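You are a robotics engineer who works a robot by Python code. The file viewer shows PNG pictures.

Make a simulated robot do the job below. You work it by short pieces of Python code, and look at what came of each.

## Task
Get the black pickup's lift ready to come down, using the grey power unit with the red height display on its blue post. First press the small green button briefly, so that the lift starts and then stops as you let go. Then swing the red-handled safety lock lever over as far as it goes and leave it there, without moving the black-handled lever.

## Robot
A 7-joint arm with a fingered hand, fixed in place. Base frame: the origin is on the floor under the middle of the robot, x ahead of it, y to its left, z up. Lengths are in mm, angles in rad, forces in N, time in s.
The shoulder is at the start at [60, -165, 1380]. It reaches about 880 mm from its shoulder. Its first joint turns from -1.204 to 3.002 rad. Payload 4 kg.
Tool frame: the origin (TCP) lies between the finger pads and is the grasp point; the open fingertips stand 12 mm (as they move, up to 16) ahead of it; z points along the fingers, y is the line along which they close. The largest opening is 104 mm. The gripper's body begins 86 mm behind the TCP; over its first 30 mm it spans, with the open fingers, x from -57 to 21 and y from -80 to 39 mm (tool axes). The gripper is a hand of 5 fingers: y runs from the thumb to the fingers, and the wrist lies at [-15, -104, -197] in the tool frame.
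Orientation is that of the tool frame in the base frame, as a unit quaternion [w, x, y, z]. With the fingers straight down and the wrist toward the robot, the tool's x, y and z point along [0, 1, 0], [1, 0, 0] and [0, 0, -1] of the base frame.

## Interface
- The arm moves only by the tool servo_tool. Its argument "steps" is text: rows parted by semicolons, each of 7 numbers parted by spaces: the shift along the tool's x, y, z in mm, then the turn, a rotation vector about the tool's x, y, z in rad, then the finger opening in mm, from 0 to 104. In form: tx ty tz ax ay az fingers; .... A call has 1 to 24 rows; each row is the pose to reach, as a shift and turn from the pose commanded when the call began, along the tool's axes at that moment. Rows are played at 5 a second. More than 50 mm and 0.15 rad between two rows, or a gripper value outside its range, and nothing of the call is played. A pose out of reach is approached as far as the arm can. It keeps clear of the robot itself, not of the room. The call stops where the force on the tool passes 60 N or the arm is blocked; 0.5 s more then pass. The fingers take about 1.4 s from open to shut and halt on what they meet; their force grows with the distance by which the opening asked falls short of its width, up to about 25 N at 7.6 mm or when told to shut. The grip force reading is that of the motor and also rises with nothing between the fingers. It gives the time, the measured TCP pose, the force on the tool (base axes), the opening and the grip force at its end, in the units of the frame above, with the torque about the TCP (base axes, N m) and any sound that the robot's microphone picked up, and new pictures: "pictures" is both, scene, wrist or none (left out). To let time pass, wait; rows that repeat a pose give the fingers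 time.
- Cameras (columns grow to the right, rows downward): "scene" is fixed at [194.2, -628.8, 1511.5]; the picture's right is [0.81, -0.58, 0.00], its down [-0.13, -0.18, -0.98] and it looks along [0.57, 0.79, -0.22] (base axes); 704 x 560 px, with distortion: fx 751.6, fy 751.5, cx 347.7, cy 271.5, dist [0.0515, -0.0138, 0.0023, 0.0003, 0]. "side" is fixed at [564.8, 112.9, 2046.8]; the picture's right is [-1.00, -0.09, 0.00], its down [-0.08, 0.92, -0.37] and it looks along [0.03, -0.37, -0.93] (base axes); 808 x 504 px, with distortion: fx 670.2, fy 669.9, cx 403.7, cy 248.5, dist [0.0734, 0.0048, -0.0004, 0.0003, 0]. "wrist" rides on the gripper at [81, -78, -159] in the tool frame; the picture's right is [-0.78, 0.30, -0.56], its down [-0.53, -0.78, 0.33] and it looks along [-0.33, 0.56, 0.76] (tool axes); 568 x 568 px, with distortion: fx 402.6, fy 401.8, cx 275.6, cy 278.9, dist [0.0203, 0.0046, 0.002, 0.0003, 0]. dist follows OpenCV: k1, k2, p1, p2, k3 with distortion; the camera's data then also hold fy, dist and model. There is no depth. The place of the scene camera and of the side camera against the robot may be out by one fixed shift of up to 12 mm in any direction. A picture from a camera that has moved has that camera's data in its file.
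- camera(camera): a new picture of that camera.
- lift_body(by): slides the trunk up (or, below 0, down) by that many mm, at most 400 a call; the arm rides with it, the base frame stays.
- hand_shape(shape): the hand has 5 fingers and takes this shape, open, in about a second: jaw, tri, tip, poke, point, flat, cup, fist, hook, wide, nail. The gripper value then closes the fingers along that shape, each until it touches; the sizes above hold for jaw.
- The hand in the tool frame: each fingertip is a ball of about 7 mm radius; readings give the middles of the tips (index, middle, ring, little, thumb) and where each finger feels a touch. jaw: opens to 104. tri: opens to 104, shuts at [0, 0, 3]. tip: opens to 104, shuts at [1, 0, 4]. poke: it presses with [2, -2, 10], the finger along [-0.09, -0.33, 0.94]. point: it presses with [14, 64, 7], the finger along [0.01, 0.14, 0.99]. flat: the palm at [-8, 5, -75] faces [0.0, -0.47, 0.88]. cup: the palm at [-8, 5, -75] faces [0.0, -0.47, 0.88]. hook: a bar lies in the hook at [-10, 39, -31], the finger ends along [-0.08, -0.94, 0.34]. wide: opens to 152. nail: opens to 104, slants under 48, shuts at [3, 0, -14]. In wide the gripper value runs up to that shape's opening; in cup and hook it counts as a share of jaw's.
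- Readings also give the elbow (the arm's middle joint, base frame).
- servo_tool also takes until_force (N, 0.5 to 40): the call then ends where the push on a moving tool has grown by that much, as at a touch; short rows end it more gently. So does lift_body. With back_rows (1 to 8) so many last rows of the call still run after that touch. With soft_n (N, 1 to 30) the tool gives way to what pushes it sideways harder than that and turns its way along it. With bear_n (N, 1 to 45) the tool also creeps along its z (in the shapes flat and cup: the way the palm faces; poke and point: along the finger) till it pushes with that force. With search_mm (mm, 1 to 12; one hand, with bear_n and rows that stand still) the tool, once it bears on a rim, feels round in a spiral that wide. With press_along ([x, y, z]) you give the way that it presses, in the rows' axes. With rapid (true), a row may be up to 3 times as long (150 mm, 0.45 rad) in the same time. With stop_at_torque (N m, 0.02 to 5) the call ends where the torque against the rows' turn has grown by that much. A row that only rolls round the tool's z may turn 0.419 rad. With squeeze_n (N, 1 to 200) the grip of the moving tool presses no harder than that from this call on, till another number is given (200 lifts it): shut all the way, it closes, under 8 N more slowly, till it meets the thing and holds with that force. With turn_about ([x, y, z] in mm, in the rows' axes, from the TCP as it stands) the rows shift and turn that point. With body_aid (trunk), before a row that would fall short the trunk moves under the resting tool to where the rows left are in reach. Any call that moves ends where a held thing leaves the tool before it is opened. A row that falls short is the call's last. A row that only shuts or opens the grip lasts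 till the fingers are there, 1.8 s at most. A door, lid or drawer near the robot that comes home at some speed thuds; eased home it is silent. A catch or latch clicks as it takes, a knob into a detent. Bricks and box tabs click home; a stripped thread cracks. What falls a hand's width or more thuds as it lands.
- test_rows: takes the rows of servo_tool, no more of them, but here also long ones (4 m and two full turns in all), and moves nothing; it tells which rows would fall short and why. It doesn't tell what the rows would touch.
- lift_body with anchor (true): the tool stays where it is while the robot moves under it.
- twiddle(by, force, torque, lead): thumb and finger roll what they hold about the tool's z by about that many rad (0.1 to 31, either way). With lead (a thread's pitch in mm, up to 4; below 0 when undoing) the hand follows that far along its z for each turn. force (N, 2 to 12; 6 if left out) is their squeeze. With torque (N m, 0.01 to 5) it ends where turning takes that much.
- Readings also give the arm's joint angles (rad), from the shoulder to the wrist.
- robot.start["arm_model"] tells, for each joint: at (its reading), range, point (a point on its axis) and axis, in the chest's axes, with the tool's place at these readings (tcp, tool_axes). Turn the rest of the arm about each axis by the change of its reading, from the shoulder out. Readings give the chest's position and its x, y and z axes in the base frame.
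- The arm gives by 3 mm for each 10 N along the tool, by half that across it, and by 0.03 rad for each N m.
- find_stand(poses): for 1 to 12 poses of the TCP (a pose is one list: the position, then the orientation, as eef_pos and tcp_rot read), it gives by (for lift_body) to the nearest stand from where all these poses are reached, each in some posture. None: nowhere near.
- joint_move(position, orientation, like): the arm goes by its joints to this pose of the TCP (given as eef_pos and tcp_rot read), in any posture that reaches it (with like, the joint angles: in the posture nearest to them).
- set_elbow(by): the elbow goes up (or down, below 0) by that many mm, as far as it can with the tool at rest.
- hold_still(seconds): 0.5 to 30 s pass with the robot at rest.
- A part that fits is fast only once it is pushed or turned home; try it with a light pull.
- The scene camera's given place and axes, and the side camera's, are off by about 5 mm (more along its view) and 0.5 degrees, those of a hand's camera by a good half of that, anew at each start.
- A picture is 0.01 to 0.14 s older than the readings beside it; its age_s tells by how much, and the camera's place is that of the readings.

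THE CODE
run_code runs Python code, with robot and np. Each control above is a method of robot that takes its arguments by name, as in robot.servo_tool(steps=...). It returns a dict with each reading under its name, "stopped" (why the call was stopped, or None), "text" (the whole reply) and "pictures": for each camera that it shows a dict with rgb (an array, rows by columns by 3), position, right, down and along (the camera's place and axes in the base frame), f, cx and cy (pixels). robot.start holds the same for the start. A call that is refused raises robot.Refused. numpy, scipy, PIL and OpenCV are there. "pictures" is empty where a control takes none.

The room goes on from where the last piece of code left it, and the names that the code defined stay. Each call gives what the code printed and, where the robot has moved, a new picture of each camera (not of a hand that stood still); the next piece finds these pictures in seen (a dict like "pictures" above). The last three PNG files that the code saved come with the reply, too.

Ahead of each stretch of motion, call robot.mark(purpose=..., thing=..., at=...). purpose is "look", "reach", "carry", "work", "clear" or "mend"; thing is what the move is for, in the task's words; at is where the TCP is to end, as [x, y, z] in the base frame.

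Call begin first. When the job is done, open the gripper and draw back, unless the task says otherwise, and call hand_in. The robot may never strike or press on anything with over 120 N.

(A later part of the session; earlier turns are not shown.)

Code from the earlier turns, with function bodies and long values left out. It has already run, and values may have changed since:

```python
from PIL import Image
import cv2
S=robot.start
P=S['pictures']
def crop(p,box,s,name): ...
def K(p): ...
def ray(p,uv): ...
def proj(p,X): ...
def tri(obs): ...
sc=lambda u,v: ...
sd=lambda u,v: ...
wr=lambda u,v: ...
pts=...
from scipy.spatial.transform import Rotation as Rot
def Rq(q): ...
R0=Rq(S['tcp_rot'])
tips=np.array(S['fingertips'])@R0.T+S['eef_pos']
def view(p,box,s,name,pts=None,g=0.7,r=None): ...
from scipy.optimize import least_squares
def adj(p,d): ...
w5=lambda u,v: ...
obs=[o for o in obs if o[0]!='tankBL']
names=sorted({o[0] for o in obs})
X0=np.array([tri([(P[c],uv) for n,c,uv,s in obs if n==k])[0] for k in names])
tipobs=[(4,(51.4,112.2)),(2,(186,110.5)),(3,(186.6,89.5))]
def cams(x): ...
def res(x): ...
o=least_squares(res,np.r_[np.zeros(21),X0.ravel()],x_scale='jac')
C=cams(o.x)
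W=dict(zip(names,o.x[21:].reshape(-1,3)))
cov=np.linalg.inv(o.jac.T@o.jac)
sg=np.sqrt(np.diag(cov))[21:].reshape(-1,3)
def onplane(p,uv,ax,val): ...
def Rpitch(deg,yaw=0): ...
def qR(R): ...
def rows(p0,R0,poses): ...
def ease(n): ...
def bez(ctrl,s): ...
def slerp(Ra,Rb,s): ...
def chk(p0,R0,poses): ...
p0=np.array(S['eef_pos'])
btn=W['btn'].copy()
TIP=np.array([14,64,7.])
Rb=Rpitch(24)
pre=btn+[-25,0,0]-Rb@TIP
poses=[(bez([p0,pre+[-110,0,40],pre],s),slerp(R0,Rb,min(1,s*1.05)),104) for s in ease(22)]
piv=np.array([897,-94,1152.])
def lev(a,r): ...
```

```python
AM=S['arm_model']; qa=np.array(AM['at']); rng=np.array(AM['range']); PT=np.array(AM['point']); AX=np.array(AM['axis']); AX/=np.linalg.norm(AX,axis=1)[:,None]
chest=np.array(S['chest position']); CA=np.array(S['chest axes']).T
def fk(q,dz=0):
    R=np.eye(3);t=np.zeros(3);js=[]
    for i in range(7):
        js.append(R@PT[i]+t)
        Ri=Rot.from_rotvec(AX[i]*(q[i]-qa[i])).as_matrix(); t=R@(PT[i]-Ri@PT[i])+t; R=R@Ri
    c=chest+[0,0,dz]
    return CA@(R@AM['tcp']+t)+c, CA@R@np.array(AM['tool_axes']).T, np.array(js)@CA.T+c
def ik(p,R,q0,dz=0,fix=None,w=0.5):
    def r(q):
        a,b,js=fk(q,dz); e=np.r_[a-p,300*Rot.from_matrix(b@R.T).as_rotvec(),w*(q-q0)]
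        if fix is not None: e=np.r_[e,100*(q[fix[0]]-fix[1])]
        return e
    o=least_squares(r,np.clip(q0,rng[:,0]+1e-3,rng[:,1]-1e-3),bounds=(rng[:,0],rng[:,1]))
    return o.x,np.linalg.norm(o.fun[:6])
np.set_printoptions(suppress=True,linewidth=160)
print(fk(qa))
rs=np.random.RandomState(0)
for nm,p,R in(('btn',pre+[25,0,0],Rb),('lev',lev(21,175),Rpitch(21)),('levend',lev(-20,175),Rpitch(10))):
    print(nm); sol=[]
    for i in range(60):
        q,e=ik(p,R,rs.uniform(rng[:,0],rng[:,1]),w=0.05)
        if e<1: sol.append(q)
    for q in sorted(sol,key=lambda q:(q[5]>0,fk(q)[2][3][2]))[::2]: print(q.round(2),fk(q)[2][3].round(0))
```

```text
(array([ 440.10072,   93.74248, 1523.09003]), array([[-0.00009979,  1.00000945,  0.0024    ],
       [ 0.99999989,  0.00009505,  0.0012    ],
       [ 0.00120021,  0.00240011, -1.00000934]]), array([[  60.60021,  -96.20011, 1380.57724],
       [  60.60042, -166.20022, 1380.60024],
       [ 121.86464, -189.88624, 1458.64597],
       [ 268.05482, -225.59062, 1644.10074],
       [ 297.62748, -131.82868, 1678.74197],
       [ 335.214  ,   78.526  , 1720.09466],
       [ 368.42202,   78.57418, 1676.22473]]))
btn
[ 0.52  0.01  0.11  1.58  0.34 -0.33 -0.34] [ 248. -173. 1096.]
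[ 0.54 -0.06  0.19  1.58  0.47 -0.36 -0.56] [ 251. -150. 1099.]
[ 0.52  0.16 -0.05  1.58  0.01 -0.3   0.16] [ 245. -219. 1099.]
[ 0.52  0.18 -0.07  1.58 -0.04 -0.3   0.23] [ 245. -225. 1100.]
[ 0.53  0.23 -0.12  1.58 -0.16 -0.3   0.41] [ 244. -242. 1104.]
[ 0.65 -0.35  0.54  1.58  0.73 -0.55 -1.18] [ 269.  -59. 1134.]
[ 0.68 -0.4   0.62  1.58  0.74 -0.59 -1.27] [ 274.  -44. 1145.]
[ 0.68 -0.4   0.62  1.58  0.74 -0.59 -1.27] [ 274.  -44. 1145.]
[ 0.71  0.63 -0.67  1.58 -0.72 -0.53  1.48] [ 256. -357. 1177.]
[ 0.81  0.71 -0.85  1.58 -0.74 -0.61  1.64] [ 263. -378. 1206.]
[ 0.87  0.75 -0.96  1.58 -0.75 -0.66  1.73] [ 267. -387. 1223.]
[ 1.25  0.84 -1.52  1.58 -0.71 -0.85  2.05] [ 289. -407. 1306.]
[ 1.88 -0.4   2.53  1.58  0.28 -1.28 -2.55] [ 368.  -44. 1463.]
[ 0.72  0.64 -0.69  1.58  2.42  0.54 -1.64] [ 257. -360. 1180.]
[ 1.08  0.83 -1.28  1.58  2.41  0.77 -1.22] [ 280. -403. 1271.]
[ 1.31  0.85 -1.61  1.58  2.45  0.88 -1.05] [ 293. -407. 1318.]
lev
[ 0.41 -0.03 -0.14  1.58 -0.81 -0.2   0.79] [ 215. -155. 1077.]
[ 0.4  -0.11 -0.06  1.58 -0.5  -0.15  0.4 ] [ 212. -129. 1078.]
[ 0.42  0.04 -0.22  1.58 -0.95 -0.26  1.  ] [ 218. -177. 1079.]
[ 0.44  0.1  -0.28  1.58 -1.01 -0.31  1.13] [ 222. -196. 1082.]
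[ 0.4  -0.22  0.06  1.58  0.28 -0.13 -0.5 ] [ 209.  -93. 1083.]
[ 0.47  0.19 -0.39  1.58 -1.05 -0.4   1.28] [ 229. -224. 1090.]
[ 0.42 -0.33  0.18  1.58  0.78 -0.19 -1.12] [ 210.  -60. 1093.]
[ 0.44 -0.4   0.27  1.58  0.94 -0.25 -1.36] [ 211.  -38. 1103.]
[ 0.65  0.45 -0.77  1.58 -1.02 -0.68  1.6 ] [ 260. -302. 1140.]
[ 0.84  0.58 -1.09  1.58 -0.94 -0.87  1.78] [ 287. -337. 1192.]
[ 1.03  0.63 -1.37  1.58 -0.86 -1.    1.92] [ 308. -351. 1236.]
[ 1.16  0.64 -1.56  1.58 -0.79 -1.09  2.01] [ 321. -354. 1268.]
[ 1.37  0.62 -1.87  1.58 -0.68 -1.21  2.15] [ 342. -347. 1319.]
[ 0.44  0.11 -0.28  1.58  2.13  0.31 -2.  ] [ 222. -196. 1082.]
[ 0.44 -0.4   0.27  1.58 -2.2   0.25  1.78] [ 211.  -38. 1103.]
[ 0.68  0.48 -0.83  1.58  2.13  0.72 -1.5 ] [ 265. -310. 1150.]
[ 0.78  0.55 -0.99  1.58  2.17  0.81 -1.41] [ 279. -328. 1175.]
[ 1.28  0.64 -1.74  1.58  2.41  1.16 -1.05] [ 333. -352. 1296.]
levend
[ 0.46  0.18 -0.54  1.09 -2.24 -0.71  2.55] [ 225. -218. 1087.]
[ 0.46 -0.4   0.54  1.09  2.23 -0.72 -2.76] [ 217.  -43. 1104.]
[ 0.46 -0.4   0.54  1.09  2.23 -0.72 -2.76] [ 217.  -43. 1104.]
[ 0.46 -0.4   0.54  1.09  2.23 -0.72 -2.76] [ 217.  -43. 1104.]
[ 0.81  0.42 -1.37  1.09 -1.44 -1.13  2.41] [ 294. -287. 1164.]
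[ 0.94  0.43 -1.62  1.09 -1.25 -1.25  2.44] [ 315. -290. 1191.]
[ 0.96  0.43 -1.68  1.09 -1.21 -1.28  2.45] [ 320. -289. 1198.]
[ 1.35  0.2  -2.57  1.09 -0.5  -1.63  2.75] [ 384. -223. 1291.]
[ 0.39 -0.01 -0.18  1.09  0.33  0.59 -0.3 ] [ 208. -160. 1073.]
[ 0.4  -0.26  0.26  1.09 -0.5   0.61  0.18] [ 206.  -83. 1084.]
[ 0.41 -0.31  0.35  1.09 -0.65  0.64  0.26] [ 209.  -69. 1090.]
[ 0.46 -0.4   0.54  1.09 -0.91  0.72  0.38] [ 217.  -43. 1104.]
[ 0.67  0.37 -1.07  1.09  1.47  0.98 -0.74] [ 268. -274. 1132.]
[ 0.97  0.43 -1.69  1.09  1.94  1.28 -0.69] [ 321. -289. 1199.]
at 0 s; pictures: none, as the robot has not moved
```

```python
Rb=Rpitch(22)
pre=btn+[-40,0,0]-Rb@TIP
print(pre,qR(Rb))
def Rl(a): return Rpitch(30)
hand=np.array([[14,64,7],[-58,41,-12],[27,41,-12],[-58,-52,-100],[0,-52,-50],[81,-78,-159],[-15,-104,-197.]])
for like in([0.52,0.16,-0.05,1.58,0.01,-0.3,0.16],[0.55,0.35,-0.3,1.58,-0.45,-0.35,0.8],[0.52,0,0.11,1.58,0.34,-0.33,-0.34],[0.71,0.63,-0.67,1.58,-0.72,-0.53,1.48]):
    q,e=ik(pre,Rb,np.array(like)); print('q',q.round(2),round(e,2))
    for s in np.linspace(0,1,11):
        p,R,js=fk(qa+(q-qa)*s); H=hand@R.T+p
        print('  ',round(s,1),'tip',H[0].round(0),'cam',H[5].round(0),'wr',H[6].round(0),'elb',js[3].round(0),'z',R[:,2].round(2),'minz',H[:,2].min().round(0))
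# left post
print(onplane(C['wrist'],(81,283),2,0),onplane(C['wrist'],(26,251),2,0),onplane(C['wrist'],(109,244),2,0))
```

```text
[ 716.62194089 -192.71477259 1255.58504304] [0.39540909403555957, 0.5862180894121043, 0.5862180894121043, 0.39540909403555957]
q [ 0.41  0.16 -0.02  1.72  0.   -0.3   0.16] 0.0
   0.0 tip [ 504.  108. 1516.] cam [ 362.  175. 1682.] wr [ 336.   78. 1720.] elb [ 268. -226. 1644.] z [ 0.  0. -1.] minz 1516.0
   0.1 tip [ 460.  198. 1476.] cam [ 372.  186. 1686.] wr [ 359.   81. 1692.] elb [ 316. -223. 1599.] z [-0.29  0.35 -0.89] minz 1473.0
   0.2 tip [ 407.  263. 1479.] cam [ 399.  176. 1691.] wr [ 383.   74. 1665.] elb [ 354. -221. 1544.] z [-0.57  0.6  -0.56] minz 1457.0
   0.3 tip [ 371.  296. 1521.] cam [ 444.  151. 1682.] wr [ 410.   60. 1637.] elb [ 381. -220. 1484.] z [-0.7   0.71 -0.07] minz 1489.0
   0.4 tip [ 369.  293. 1581.] cam [ 496.  116. 1649.] wr [ 439.   38. 1605.] elb [ 395. -219. 1418.] z [-0.59  0.68  0.44] minz 1555.0
   0.5 tip [ 409.  258. 1637.] cam [ 544.   80. 1592.] wr [ 468.    9. 1566.] elb [ 396. -218. 1351.] z [-0.27  0.52  0.81] minz 1566.0
   0.6 tip [ 483.  195. 1663.] cam [ 575.   45. 1518.] wr [ 496.  -26. 1516.] elb [ 383. -218. 1285.] z [0.18 0.31 0.93] minz 1516.0
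   0.7 tip [ 576.  111. 1645.] cam [ 587.   12. 1440.] wr [ 517.  -67. 1457.] elb [ 358. -218. 1222.] z [0.61 0.11 0.79] minz 1440.0
   0.8 tip [ 665.   16. 1575.] cam [ 581.  -22. 1366.] wr [ 526. -111. 1387.] elb [ 320. -219. 1166.] z [ 0.9  -0.02  0.44] minz 1366.0
   0.9 tip [ 727.  -84. 1460.] cam [ 564.  -62. 1301.] wr [ 520. -159. 1311.] elb [ 271. -219. 1118.] z [ 1.   -0.06  0.01] minz 1301.0
   1.0 tip [ 747. -179. 1312.] cam [ 540. -112. 1243.] wr [ 495. -208. 1233.] elb [ 213. -220. 1081.] z [ 0.93 -0.   -0.37] minz 1226.0
q [ 0.43  0.36 -0.22  1.72 -0.46 -0.35  0.83] 0.0
   0.0 tip [ 504.  108. 1516.] cam [ 362.  175. 1682.] wr [ 336.   78. 1720.] elb [ 268. -226. 1644.] z [ 0.  0. -1.] minz 1516.0
   0.1 tip [ 483.  185. 1480.] cam [ 389.  177. 1688.] wr [ 366.   73. 1691.] elb [ 315. -230. 1598.] z [-0.24  0.39 -0.89] minz 1474.0
   0.2 tip [ 456.  242. 1475.] cam [ 431.  158. 1686.] wr [ 397.   61. 1660.] elb [ 351. -235. 1544.] z [-0.45  0.7  -0.56] minz 1452.0
   0.3 tip [ 439.  274. 1497.] cam [ 485.  125. 1664.] wr [ 428.   43. 1627.] elb [ 377. -240. 1484.] z [-0.51  0.86 -0.09] minz 1471.0
   0.4 tip [ 446.  279. 1532.] cam [ 537.   86. 1614.] wr [ 458.   19. 1589.] elb [ 390. -245. 1420.] z [-0.36  0.85  0.38] minz 1520.0
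   0.5 tip [ 479.  255. 1566.] cam [ 574.   49. 1542.] wr [ 485.  -10. 1543.] elb [ 390. -251. 1355.] z [-0.03  0.71  0.7 ] minz 1542.0
   0.6 tip [ 536.  206. 1581.] cam [ 590.   18. 1462.] wr [ 508.  -43. 1491.] elb [ 377. -257. 1291.] z [0.38 0.49 0.78] minz 1462.0
   0.7 tip [ 607.  133. 1567.] cam [ 586.   -7. 1387.] wr [ 523.  -80. 1432.] elb [ 351. -263. 1231.] z [0.73 0.27 0.63] minz 1387.0
   0.8 tip [ 677.   40. 1516.] cam [ 571.  -32. 1327.] wr [ 527. -120. 1367.] elb [ 314. -269. 1178.] z [0.95 0.1  0.31] minz 1327.0
   0.9 tip [ 729.  -66. 1429.] cam [ 554.  -65. 1282.] wr [ 518. -163. 1300.] elb [ 268. -276. 1133.] z [ 1.    0.01 -0.06] minz 1282.0
   1.0 tip [ 747. -179. 1312.] cam [ 540. -112. 1243.] wr [ 495. -208. 1233.] elb [ 213. -282. 1099.] z [ 0.93 -0.   -0.37] minz 1226.0
q [ 0.42  0.01  0.11  1.72  0.35 -0.33 -0.34] 0.0
   0.0 tip [ 504.  108. 1516.] cam [ 362.  175. 1682.] wr [ 336.   78. 1720.] elb [ 268. -226. 1644.] z [ 0.  0. -1.] minz 1516.0
   0.1 tip [ 443.  208. 1475.] cam [ 358.  192. 1686.] wr [ 353.   86. 1693.] elb [ 316. -218. 1599.] z [-0.32  0.31 -0.89] minz 1472.0
   0.2 tip [ 371.  277. 1487.] cam [ 373.  187. 1697.] wr [ 372.   84. 1669.] elb [ 355. -212. 1546.] z [-0.64  0.53 -0.56] minz 1463.0
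   0.3 tip [ 320.  306. 1546.] cam [ 411.  163. 1699.] wr [ 395.   71. 1646.] elb [ 382. -206. 1485.] z [-0.81  0.59 -0.05] minz 1509.0
   0.4 tip [ 316.  293. 1627.] cam [ 465.  128. 1679.] wr [ 423.   50. 1620.] elb [ 397. -200. 1420.] z [-0.72  0.51  0.48] minz 1589.0
   0.5 tip [ 365.  244. 1697.] cam [ 520.   89. 1632.] wr [ 454.   20. 1585.] elb [ 399. -195. 1353.] z [-0.38  0.33  0.86] minz 1585.0
   0.6 tip [ 457.  168. 1727.] cam [ 564.   51. 1562.] wr [ 485.  -17. 1538.] elb [ 387. -190. 1286.] z [0.09 0.11 0.99] minz 1538.0
   0.7 tip [ 567.   77. 1698.] cam [ 587.   15. 1480.] wr [ 511.  -60. 1478.] elb [ 362. -185. 1223.] z [ 0.55 -0.07  0.83] minz 1478.0
   0.8 tip [ 667.  -17. 1610.] cam [ 589.  -23. 1395.] wr [ 525. -107. 1404.] elb [ 324. -181. 1165.] z [ 0.87 -0.16  0.46] minz 1395.0
   0.9 tip [ 732. -104. 1474.] cam [ 572.  -64. 1315.] wr [ 521. -157. 1321.] elb [ 275. -177. 1116.] z [ 0.99 -0.13  0.01] minz 1315.0
   1.0 tip [ 747. -179. 1312.] cam [ 540. -112. 1243.] wr [ 495. -208. 1233.] elb [ 216. -173. 1078.] z [ 0.93 -0.   -0.37] minz 1226.0
q [ 0.6   0.68 -0.63  1.72 -0.78 -0.58  1.51] 0.0
   0.0 tip [ 504.  108. 1516.] cam [ 362.  175. 1682.] wr [ 336.   78. 1720.] elb [ 268. -226. 1644.] z [ 0.  0. -1.] minz 1516.0
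   0.1 tip [ 509.  166. 1486.] cam [ 410.  161. 1692.] wr [ 376.   60. 1690.] elb [ 310. -241. 1600.] z [-0.17  0.45 -0.88] minz 1477.0
   0.2 tip [ 510.  208. 1475.] cam [ 469.  125. 1684.] wr [ 415.   38. 1656.] elb [ 342. -256. 1550.] z [-0.29  0.79 -0.54] minz 1451.0
   0.3 tip [ 517.  231. 1478.] cam [ 530.   77. 1646.] wr [ 450.   14. 1615.] elb [ 364. -271. 1494.] z [-0.25  0.96 -0.08] minz 1457.0
   0.4 tip [ 536.  234. 1488.] cam [ 578.   28. 1577.] wr [ 480.  -13. 1569.] elb [ 375. -286. 1437.] z [-0.03  0.94  0.33] minz 1488.0
   0.5 tip [ 568.  215. 1495.] cam [ 603.  -11. 1490.] wr [ 505.  -42. 1518.] elb [ 374. -300. 1379.] z [0.3  0.77 0.56] minz 1490.0
   0.6 tip [ 611.  175. 1494.] cam [ 601.  -35. 1404.] wr [ 521.  -74. 1462.] elb [ 362. -315. 1324.] z [0.64 0.52 0.57] minz 1404.0
   0.7 tip [ 660.  113. 1478.] cam [ 583.  -47. 1334.] wr [ 529. -106. 1404.] elb [ 339. -330. 1273.] z [0.88 0.28 0.38] minz 1334.0
   0.8 tip [ 706.   32. 1442.] cam [ 562.  -57. 1288.] wr [ 527. -140. 1345.] elb [ 309. -344. 1229.] z [0.99 0.11 0.09] minz 1288.0
   0.9 tip [ 739.  -68. 1385.] cam [ 547.  -75. 1261.] wr [ 516. -174. 1287.] elb [ 270. -358. 1193.] z [ 0.98  0.02 -0.18] minz 1261.0
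   1.0 tip [ 747. -179. 1312.] cam [ 540. -112. 1243.] wr [ 495. -208. 1233.] elb [ 227. -371. 1166.] z [ 0.93 -0.   -0.37] minz 1226.0
[1021.89751038  230.88395643    0.        ] [1026.00749724  456.01478229    0.        ] [1236.37482713  232.67979779    0.        ]
at 0 s; pictures: none, as the robot has not moved
```

```python
FT=np.array([-2.5,59,3.5])
def levpose(a,pit,r=172,gap=16,ft=FT):
    t=np.radians(a); n=np.array([np.sin(t),0,np.cos(t)]); R=Rpitch(pit)
    return lev(a,r)+n*gap-R@ft,R
for like in([0.55,0.35,-0.3,1.58,-0.45,-0.35,0.8],[0.71,0.63,-0.67,1.58,-0.72,-0.53,1.48]):
    q,e=ik(pre,Rb,np.array(like)); print('start',q.round(2))
    pa,Ra=levpose(30,30)
    for s in np.linspace(0,1,8): q,e=ik(pre+(pa-pre)*s,slerp(Rb,Ra,s),q)
    for a in range(30,-61,-5):
        p,R=levpose(a,30); q,e=ik(p,R,q)
        if a%10==0: print(a,p.round(0),q.round(2),round(e,1),fk(q)[2][3].round(0))
```

```text
start [ 0.43  0.36 -0.22  1.72 -0.46 -0.35  0.83]
30 [ 724.  -92. 1203.] [ 0.45  0.15 -0.33  1.66 -0.58 -0.5   0.77] 0.0 [ 224. -211. 1085.]
20 [ 708.  -92. 1177.] [ 0.37  0.13 -0.3   1.68 -0.65 -0.44  0.8 ] 0.0 [ 201. -203. 1072.]
10 [ 698.  -92. 1148.] [ 0.3   0.08 -0.26  1.66 -0.74 -0.36  0.83] 0.0 [ 180. -189. 1062.]
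0 [ 692.  -92. 1119.] [ 0.25  0.02 -0.19  1.62 -0.84 -0.26  0.86] 0.0 [ 163. -168. 1056.]
-10 [ 692.  -92. 1089.] [ 0.22 -0.09 -0.08  1.54 -0.94 -0.11  0.86] 0.0 [ 153. -135. 1054.]
-20 [ 697.  -92. 1059.] [ 0.22 -0.21  0.07  1.44 -1.    0.06  0.79] 0.0 [ 154.  -98. 1060.]
-30 [ 708.  -92. 1031.] [ 0.27 -0.29  0.22  1.31 -0.99  0.21  0.66] 0.0 [ 167.  -72. 1071.]
-40 [ 722.  -92. 1004.] [ 0.35 -0.33  0.35  1.15 -0.96  0.33  0.53] 0.0 [ 190.  -62. 1083.]
-50 [742. -92. 981.] [ 0.46 -0.33  0.48  0.95 -0.91  0.44  0.39] 0.0 [ 220.  -64. 1097.]
-60 [765. -92. 962.] [ 0.59 -0.29  0.6   0.68 -0.84  0.56  0.23] 0.0 [ 258.  -80. 1116.]
start [ 0.6   0.68 -0.63  1.72 -0.78 -0.58  1.51]
30 [ 724.  -92. 1203.] [ 0.66  0.48 -0.78  1.66 -0.69 -0.75  1.34] 0.0 [ 262. -311. 1147.]
20 [ 708.  -92. 1177.] [ 0.59  0.48 -0.78  1.68 -0.78 -0.74  1.4 ] 0.0 [ 245. -312. 1134.]
10 [ 698.  -92. 1148.] [ 0.53  0.48 -0.78  1.66 -0.88 -0.73  1.48] 0.0 [ 230. -310. 1122.]
0 [ 692.  -92. 1119.] [ 0.49  0.46 -0.78  1.62 -0.99 -0.71  1.57] 0.0 [ 219. -306. 1113.]
-10 [ 692.  -92. 1089.] [ 0.46  0.44 -0.79  1.54 -1.11 -0.69  1.69] 0.0 [ 213. -299. 1106.]
-20 [ 697.  -92. 1059.] [ 0.46  0.42 -0.81  1.44 -1.24 -0.67  1.83] 0.0 [ 214. -290. 1103.]
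-30 [ 708.  -92. 1031.] [ 0.48  0.38 -0.84  1.31 -1.36 -0.67  1.98] 0.0 [ 222. -279. 1103.]
-40 [ 722.  -92. 1004.] [ 0.53  0.34 -0.89  1.15 -1.47 -0.69  2.14] 0.0 [ 237. -265. 1106.]
-50 [742. -92. 981.] [ 0.6   0.28 -0.95  0.95 -1.57 -0.71  2.32] 0.0 [ 258. -245. 1114.]
-60 [765. -92. 962.] [ 0.7   0.19 -1.03  0.68 -1.67 -0.74  2.53] 0.0 [ 285. -214. 1128.]
at 0 s; pictures: none, as the robot has not moved
```

```python
robot.mark(purpose="reach",thing="small green button",at=[float(v) for v in pre.round(0)])
r=robot.hand_shape(shape="point"); print(r['text'])
r=robot.joint_move(position=[float(v) for v in pre],orientation=qR(Rb),like=[0.6,0.68,-0.63,1.72,-0.78,-0.58,1.51]); print(r['text'])
```

```text
clock: 1.6
eef_pos: [442.0, 92.9, 1521.6]
tcp_rot: [-0.001, 0.707, 0.707, 0.001]
ft_force: [-0.7, 0.3, -0.5]
moment: [-0.01, -0.02, 0.03]
gripper_width: 0.1
grip_force: 0.1
shape: point
fingertips: [[14.1, 65.5, -1.5], [-9.5, -8.1, -55.6], [-24.6, -9.6, -61.0], [-36.6, -11.4, -62.0], [18.0, 32.6, -25.4]]
joint angles: [2.475, 0.236, -1.59, 1.548, -1.321, 1.616, -1.826]
elbow: [267.5, -224.1, 1643.9]
trunk travel left (down, up): [-875.0, 35.0]
chest position: [3.4, -2.6, 1380.7]
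chest axes: [[1.0, 0.0, -0.002], [0.0, 1.0, 0.0011], [0.002, -0.0011, 1.0]]
clock: 6.5
eef_pos: [717.9, -194.6, 1253.7]
tcp_rot: [0.397, 0.585, 0.586, 0.396]
ft_force: [0.7, 0.0, 0.0]
moment: [0.01, 0.0, -0.03]
gripper_width: 95.8
grip_force: 0.1
shape: point
fingertips: [[14.1, 62.4, 0.3], [-10.4, -6.7, -57.4], [-25.3, -9.8, -62.7], [-37.5, -9.4, -67.4], [18.3, 30.9, -26.8]]
joint angles: [1.204, 0.918, -1.52, 1.728, -0.763, -0.946, 2.037]
elbow: [267.6, -424.5, 1301.5]
trunk travel left (down, up): [-875.0, 35.0]
chest position: [3.1, -5.0, 1380.2]
chest axes: [[1.0, 0.0, -0.0028], [0.0, 1.0, 0.0029], [0.0028, -0.0029, 1.0]]
at 7 s; pictures: scene, wrist, side
```

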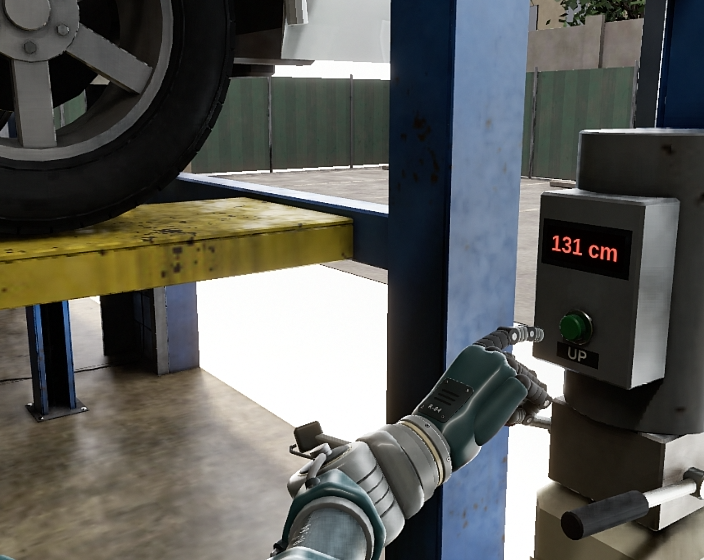

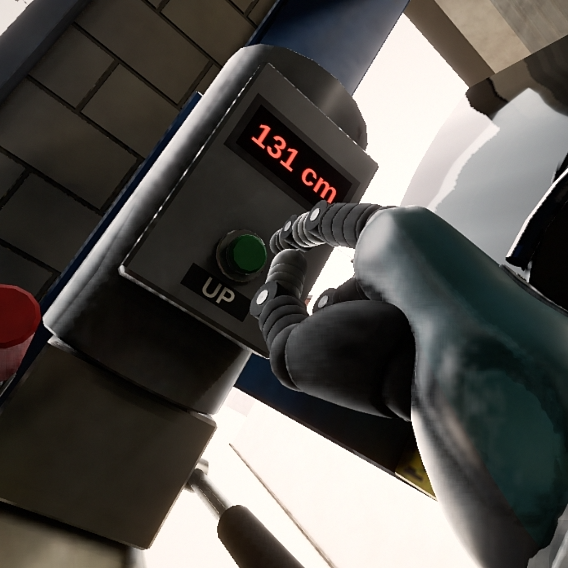

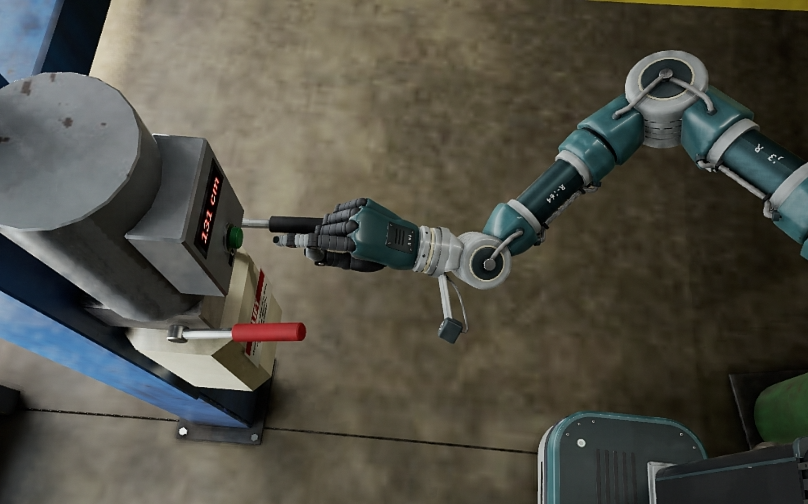

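```python
P1=dict(seen); r1=r
p1=np.array(r['eef_pos']);R1=Rq(r['tcp_rot']); tips1=np.array(r['fingertips'])@R1.T+p1; print(tips1.round(1))
def cal(p,name): 
    q=dict(C[name]); q['rgb']=p['rgb']; return q
view(cal(P1['scene'],'scene'),(490,290,620,380),8,'a.png',proj(C['scene'],np.array([tips1[0],btn])),g=.55,r=8)
view(cal(P1['side'],'side'),(200,200,330,290),8,'b.png',proj(C['side'],np.array([tips1[0],btn])),g=.6,r=8)
view(P1['wrist'],(100,40,400,380),3,'c.png',proj(P1['wrist'],np.array([tips1[0]]+[W[k] for k in names])),g=.6,r=5)
```

```text
[[ 741.3 -180.4 1311.5]
 [ 662.1 -205.  1268.8]
 [ 656.1 -219.9 1267.9]
 [ 651.8 -232.1 1270.1]
 [ 704.5 -176.2 1292.3]]
at 7 s; pictures: a.png, b.png, c.png
```

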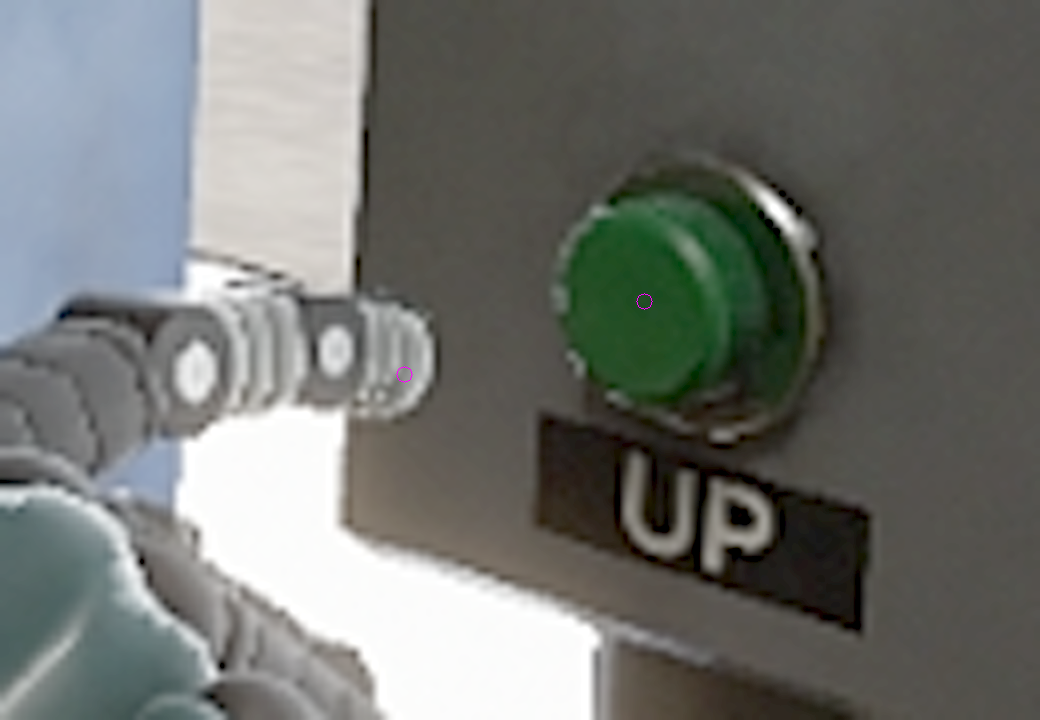

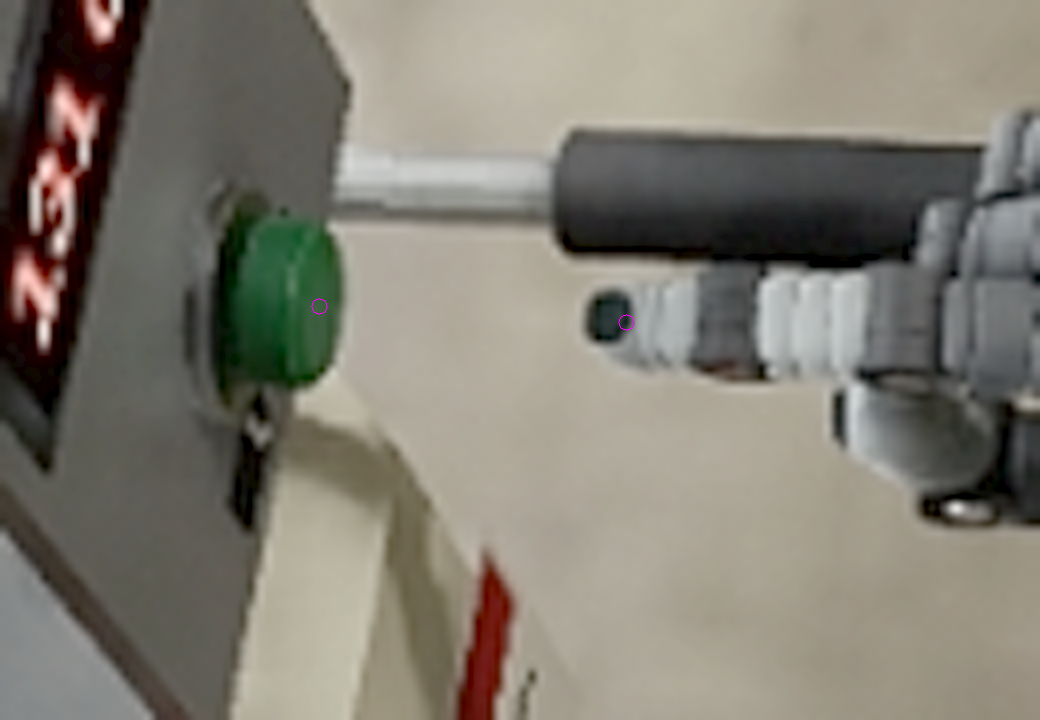

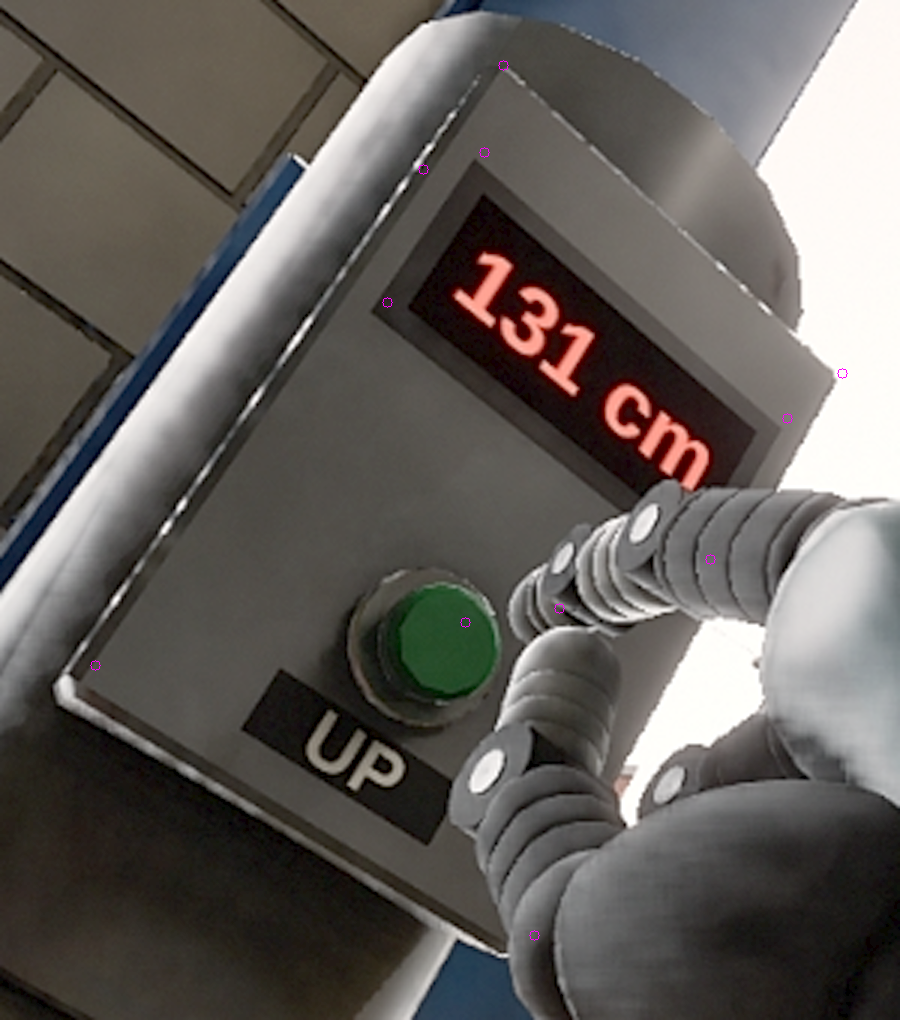

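```python
c3=lambda u,v:(100+(u+.5)/3-.5,40+(v+.5)/3-.5)
obs2=obs+[('btn','w1',c3(449,641),1),('boxTL','w1',c3(503,69),1.5),('boxTR','w1',c3(835,376),1.5),('boxBL','w1',c3(76,685),1.5),
('dispTL','w1',c3(477,160),1),('dispBL','w1',c3(372,312),1),('dispTR','w1',c3(785,423),1.5),('redtip','w1',(7,316),4),('blkbase','w1',(233,520),4)]
def wadj(p,Rt,d): return adj(p,np.r_[Rt@d[:3],Rt@d[3:6]])
def cams(x):
    return {'scene':adj(P['scene'],np.r_[x[0:3]+x[18:21],x[3:6]]),'side':adj(P['side'],np.r_[x[6:9]+x[18:21],x[9:12]]),'wrist':wadj(P['wrist'],R0,x[12:18]),'w1':wadj(P1['wrist'],R1,x[12:18])}
def res(x):
    C=cams(x);X=dict(zip(names,x[21:].reshape(-1,3)));r=[]
    for n,c,uv,s in obs2: r+=list((proj(C[c],X[n])[0]-uv)/s)
    for i,uv in tipobs: r+=list((proj(C['scene'],tips[i])[0]-uv)/4)
    r+=list((proj(C['side'],tips[3])[0]-(499.5,433))/3)
    r+=list((proj(C['scene'],tips1[0])[0]-(490+385/8-.5,290+360/8-.5))/1.2)
    r+=list((proj(C['side'],tips1[0])[0]-(200+635/8-.5,200+326/8-.5))/1.2)
    r+=list((proj(C['w1'],tips1[0])[0]-c3(543,607))/3)
    r+=list(x[0:3]/4)+list(x[3:6]/.006)+list(x[6:9]/4)+list(x[9:12]/.006)+list(x[12:15]/2)+list(x[15:18]/.004)+list(x[18:21]/6)
    for a,b in(('boxTL','boxBL'),('boxTR','boxBR')): r+=list((X[a]-X[b])[:2]/1)
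    for a,b in(('boxTL','boxTR'),('boxBL','boxBR'),('dispTL','dispTR')): r.append((X[a]-X[b])[2]/1)
    return np.array(r)
o=least_squares(res,o.x,x_scale='jac')
print(o.cost,o.x[:21].round(4)); C=cams(o.x); W=dict(zip(names,o.x[21:].reshape(-1,3)))
for k in names: print(k,W[k].round(1))
btn=W['btn'].copy()
d=btn-tips1[0]; print('tip centre to button',d)
```

```text
14.76352957593621 [-0.5675 -3.0589  3.3584  0.0042  0.0002 -0.0044 -0.2435  2.3424  0.234   0.0028 -0.0029 -0.0008 -2.2246  3.1331  0.9582  0.0027  0.0007 -0.0019 -1.8249
 -1.6118  8.0829]
blkbase [ 795.7 -265.4 1159.7]
blktip [ 694.9 -264.2 1170.2]
boxBL [ 806.5 -121.7 1260.8]
boxBR [ 805.8 -238.7 1261.1]
boxTL [ 806.1 -121.8 1435.6]
boxTLb [ 863.  -121.2 1434.9]
boxTR [ 805.6 -238.7 1435.4]
btn [ 789.7 -179.7 1309.2]
dispBL [ 803.8 -128.9 1365.4]
dispBR [ 803.2 -230.4 1366. ]
dispTL [ 803.4 -129.  1411.9]
dispTR [ 803.1 -230.4 1412.3]
hub [ 898.8  -87.9 1145.6]
labBL [ 839.7 -106.6  892.5]
labTL [ 840.2 -106.1  999.3]
redbase [ 812.   -95.3 1181.8]
redtip [ 715.6  -94.4 1218.5]
tip centre to button [48.36013062  0.6309358  -2.31599741]
at 7 s; pictures: none, as the robot has not moved
```

```python
def cur(r): return np.array(r['eef_pos']),Rq(r['tcp_rot'])
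def show(r): print('\n'.join(l for l in r['text'].split('\n') if not l.startswith(('trunk','chest'))))
robot.mark(purpose="work",thing="small green button",at=[float(v) for v in (p1+d+[-3,0,0]).round(0)])
g=d-[7+7,0,0]
r=robot.servo_tool(steps=rows(p1,R1,[(p1+g*s,R1,104) for s in (0.2,0.55,0.85,1)])); show(r)
p,R=cur(r); tip=np.array(r['fingertips'][0])@R.T+p; d2=btn-tip; print(d2)
if np.abs(d2[1:]).max()<4 and 9<d2[0]<19:
    lat=np.array([0,d2[1],d2[2]])
    fw=[(p+[1.5*i,0,0]+lat*min(1,i/3),R,104) for i in range(1,16)]
    bk=[(p+[x,0,0]+lat,R,104) for x in (2,-14,-22)]
    r=robot.servo_tool(steps=rows(p,R,fw+bk),until_force=10,back_rows=3); show(r); print(r['stopped'])
```

```text
clock: 8.4
eef_pos: [751.3, -191.8, 1253.7]
tcp_rot: [0.394, 0.585, 0.587, 0.397]
ft_force: [0.8, -0.2, -1.0]
moment: [0.0, 0.01, 0.0]
gripper_width: 95.8
grip_force: 0.1
shape: point
fingertips: [[14.1, 62.4, 0.3], [-10.4, -6.7, -57.4], [-25.3, -9.8, -62.7], [-37.5, -9.4, -67.4], [18.3, 30.9, -26.8]]
joint angles: [1.21, 0.845, -1.494, 1.595, -0.771, -0.88, 2.063]
elbow: [285.5, -405.2, 1298.5]
joints allow a turn about the tool's z of: [3.84, -1.745]
[14.84009742 -2.04619416 -2.2973068 ]
clock: 12.6
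eef_pos: [720.1, -195.4, 1251.4]
tcp_rot: [0.397, 0.587, 0.585, 0.394]
ft_force: [0.4, 0.6, 0.5]
moment: [0.0, 0.0, 0.03]
gripper_width: 95.8
grip_force: 0.1
shape: point
fingertips: [[14.5, 62.8, -0.3], [-10.4, -6.7, -57.4], [-25.3, -9.8, -62.7], [-37.5, -9.4, -67.4], [18.3, 30.9, -26.8]]
joint angles: [1.175, 0.911, -1.487, 1.717, -0.77, -0.937, 2.026]
elbow: [267.8, -420.2, 1299.2]
joints allow a turn about the tool's z of: [3.665, -1.745]
a touch in row 13; it went on from row 16
heard: click
None
at 13 s; pictures: scene, wrist, side
```

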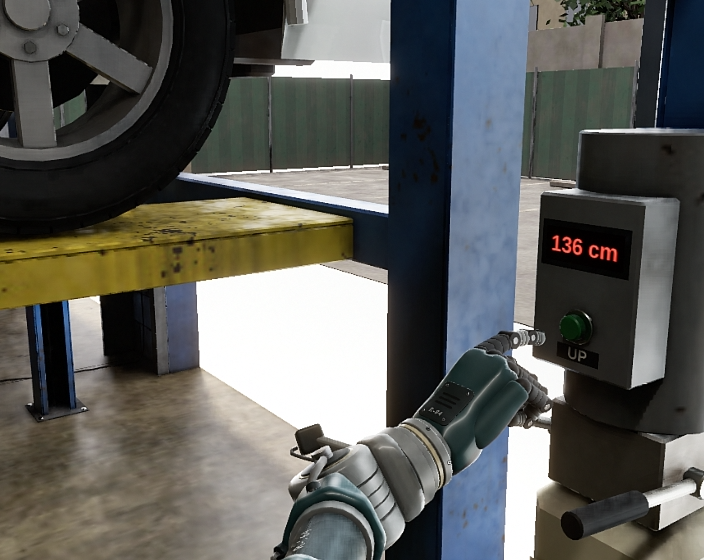

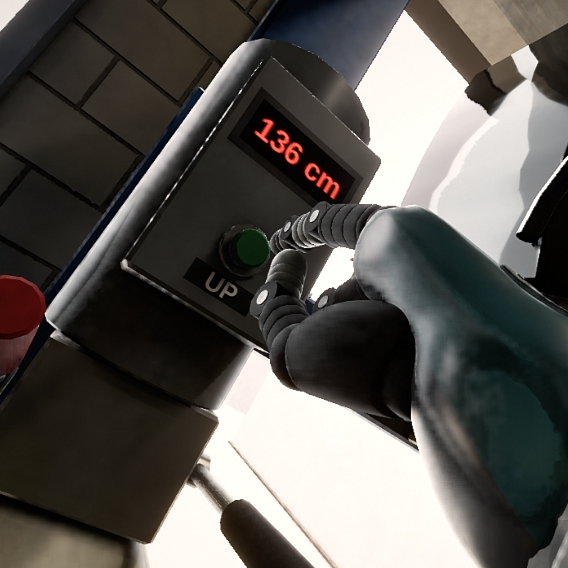

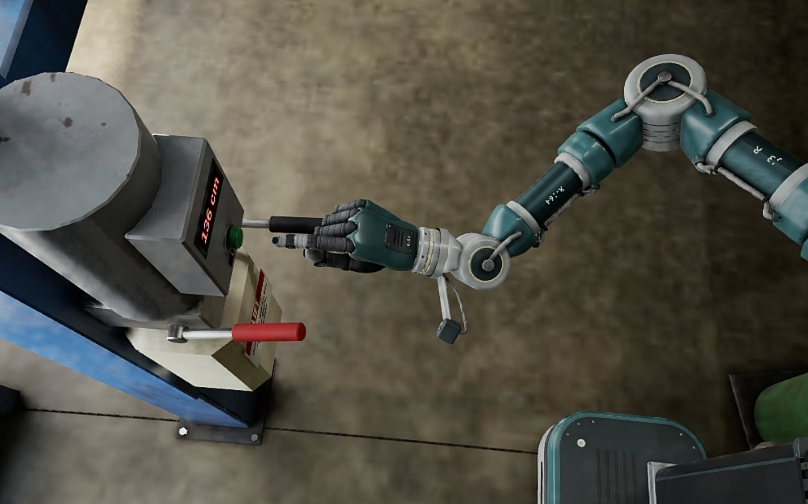

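```python
piv=np.array([899,-95,1149.]); FT=np.array([-2.5,43,4.])
pa,Ra=levpose(20.8,30,gap=27,ft=FT); print(pa)
p,R=cur(r)
n=9; G=[104,104,104,100,94,86,78,72,72]
poses=[(bez([p,(p+pa)/2+[-8,0,0],pa],s),slerp(R,Ra,s),g_) for s,g_ in zip(ease(n),G)]
arc=[(*levpose(a,30,ft=FT),72) for a in range(20,-61,-10)]
t=robot.test_rows(steps=rows(p,R,poses+arc)); print(t['text'])
if 'short' not in t['text'].split('\n')[0] or 'row 1' not in t['text'][:28]:
    pass
```

```text
[ 722.83377003  -92.5        1200.07959843]
every row is in reach
fingertips at the last pose, as now bent (base frame): [[805.0, -76.0, 1027.0], [721.0, -101.0, 995.0], [714.0, -116.0, 995.0], [711.0, -128.0, 997.0], [765.0, -72.0, 1013.0]]
at 13 s; pictures: scene, wrist, side
```

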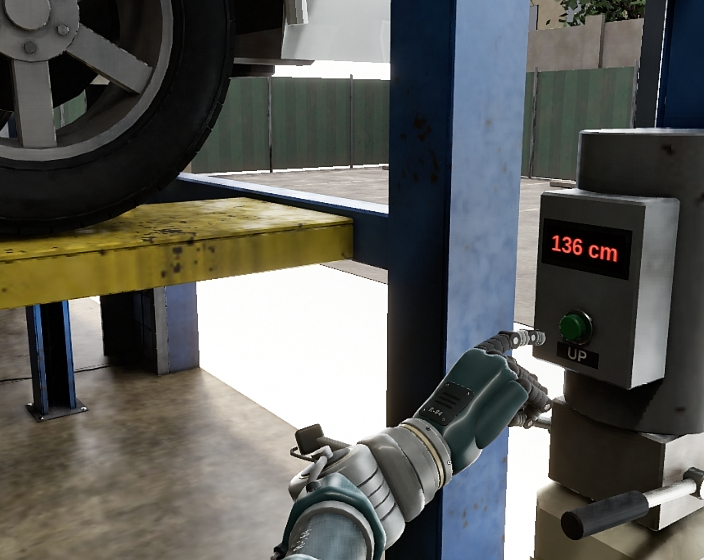

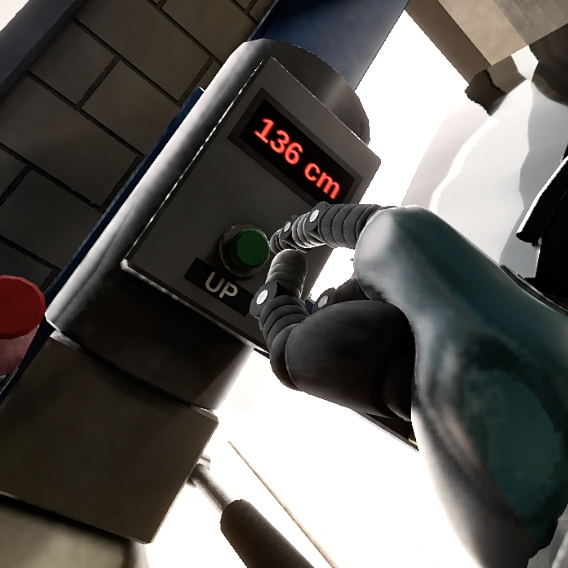

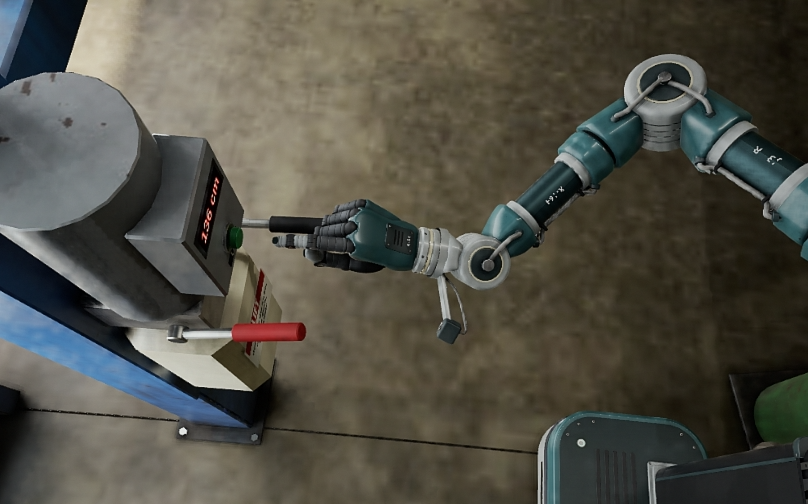

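```python
robot.mark(purpose="reach",thing="red-handled safety lock lever",at=[float(v) for v in pa.round(0)])
r=robot.hand_shape(shape="jaw"); show(r)
p,R=cur(r)
poses=[(bez([p,(p+pa)/2+[-8,0,0],pa],s),slerp(R,Ra,s),g_) for s,g_ in zip(ease(n),G)]
r=robot.servo_tool(steps=rows(p,R,poses)); show(r)
p,R=cur(r); T=np.array(r['fingertips'])@R.T+p; print(T.round(1))
```

```text
clock: 13.5
eef_pos: [720.1, -195.5, 1251.2]
tcp_rot: [0.398, 0.587, 0.585, 0.393]
ft_force: [0.6, 0.3, -0.3]
moment: [0.01, -0.05, 0.02]
gripper_width: 96.2
grip_force: 0.1
shape: jaw
fingertips: [[6.9, 58.0, 3.0], [-10.5, 54.6, 5.0], [-26.7, 52.6, 2.1], [-43.3, 47.3, -14.3], [1.2, -57.4, 3.5]]
joint angles: [1.175, 0.911, -1.489, 1.717, -0.77, -0.935, 2.026]
elbow: [271.1, -420.2, 1294.7]
clock: 15.9
eef_pos: [722.9, -90.2, 1199.5]
tcp_rot: [0.35, 0.612, 0.614, 0.355]
ft_force: [0.3, 0.1, 0.6]
moment: [0.01, -0.01, 0.0]
gripper_width: 66.4
grip_force: 0.1
shape: jaw
fingertips: [[6.0, 41.5, 3.9], [-11.1, 41.9, 3.8], [-26.9, 44.6, 0.2], [-42.3, 44.6, -12.6], [0.3, -36.8, 3.8]]
joint angles: [1.175, 0.674, -1.536, 1.67, -0.578, -1.056, 1.85]
elbow: [315.9, -362.6, 1275.4]
joints allow a turn about the tool's z of: [3.142, -5.585]
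[[ 747.1  -84.2 1233.4]
 [ 747.3 -101.3 1233.7]
 [ 745.7 -117.1 1237.8]
 [ 734.7 -132.6 1244.2]
 [ 707.7  -89.8 1165.8]]
at 16 s; pictures: scene, wrist, side
```

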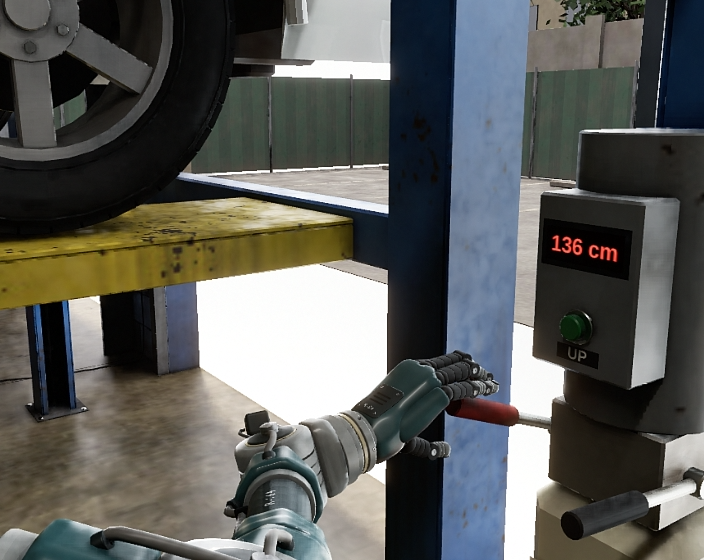

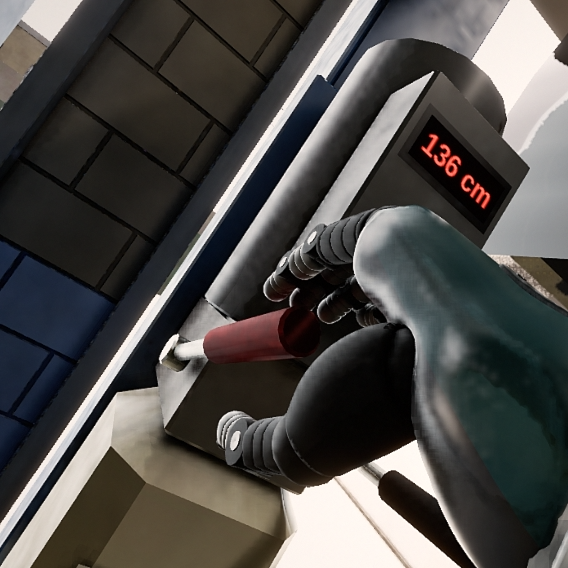

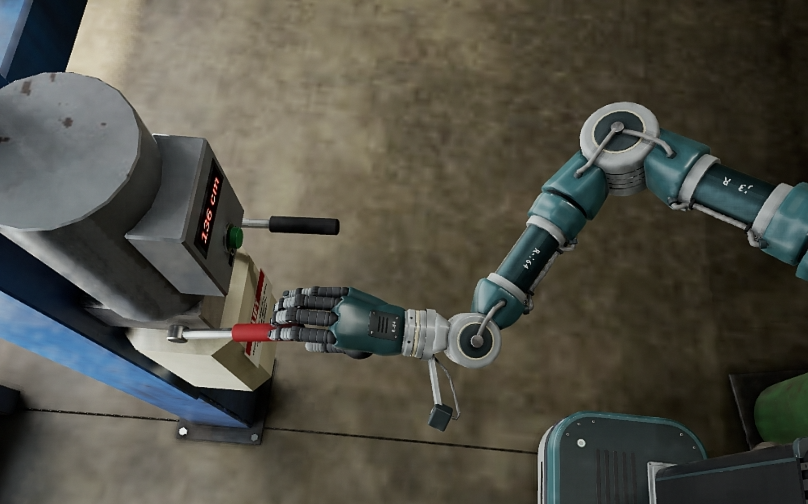

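```python
P2=dict(seen); w2=wadj(P2['wrist'],R,o.x[12:18])
L=np.array([W['redtip'],W['redbase'],piv,lev(20.8,172)])
view(cal(P2['side'],'side'),(210,280,350,380),7,'a.png',proj(C['side'],np.r_[T,L]),g=.7,r=6)
view(w2,(140,200,420,480),4,'b.png',proj(w2,np.r_[T,L]),g=.5,r=6)
```

```text
at 16 s; pictures: a.png, b.png
```

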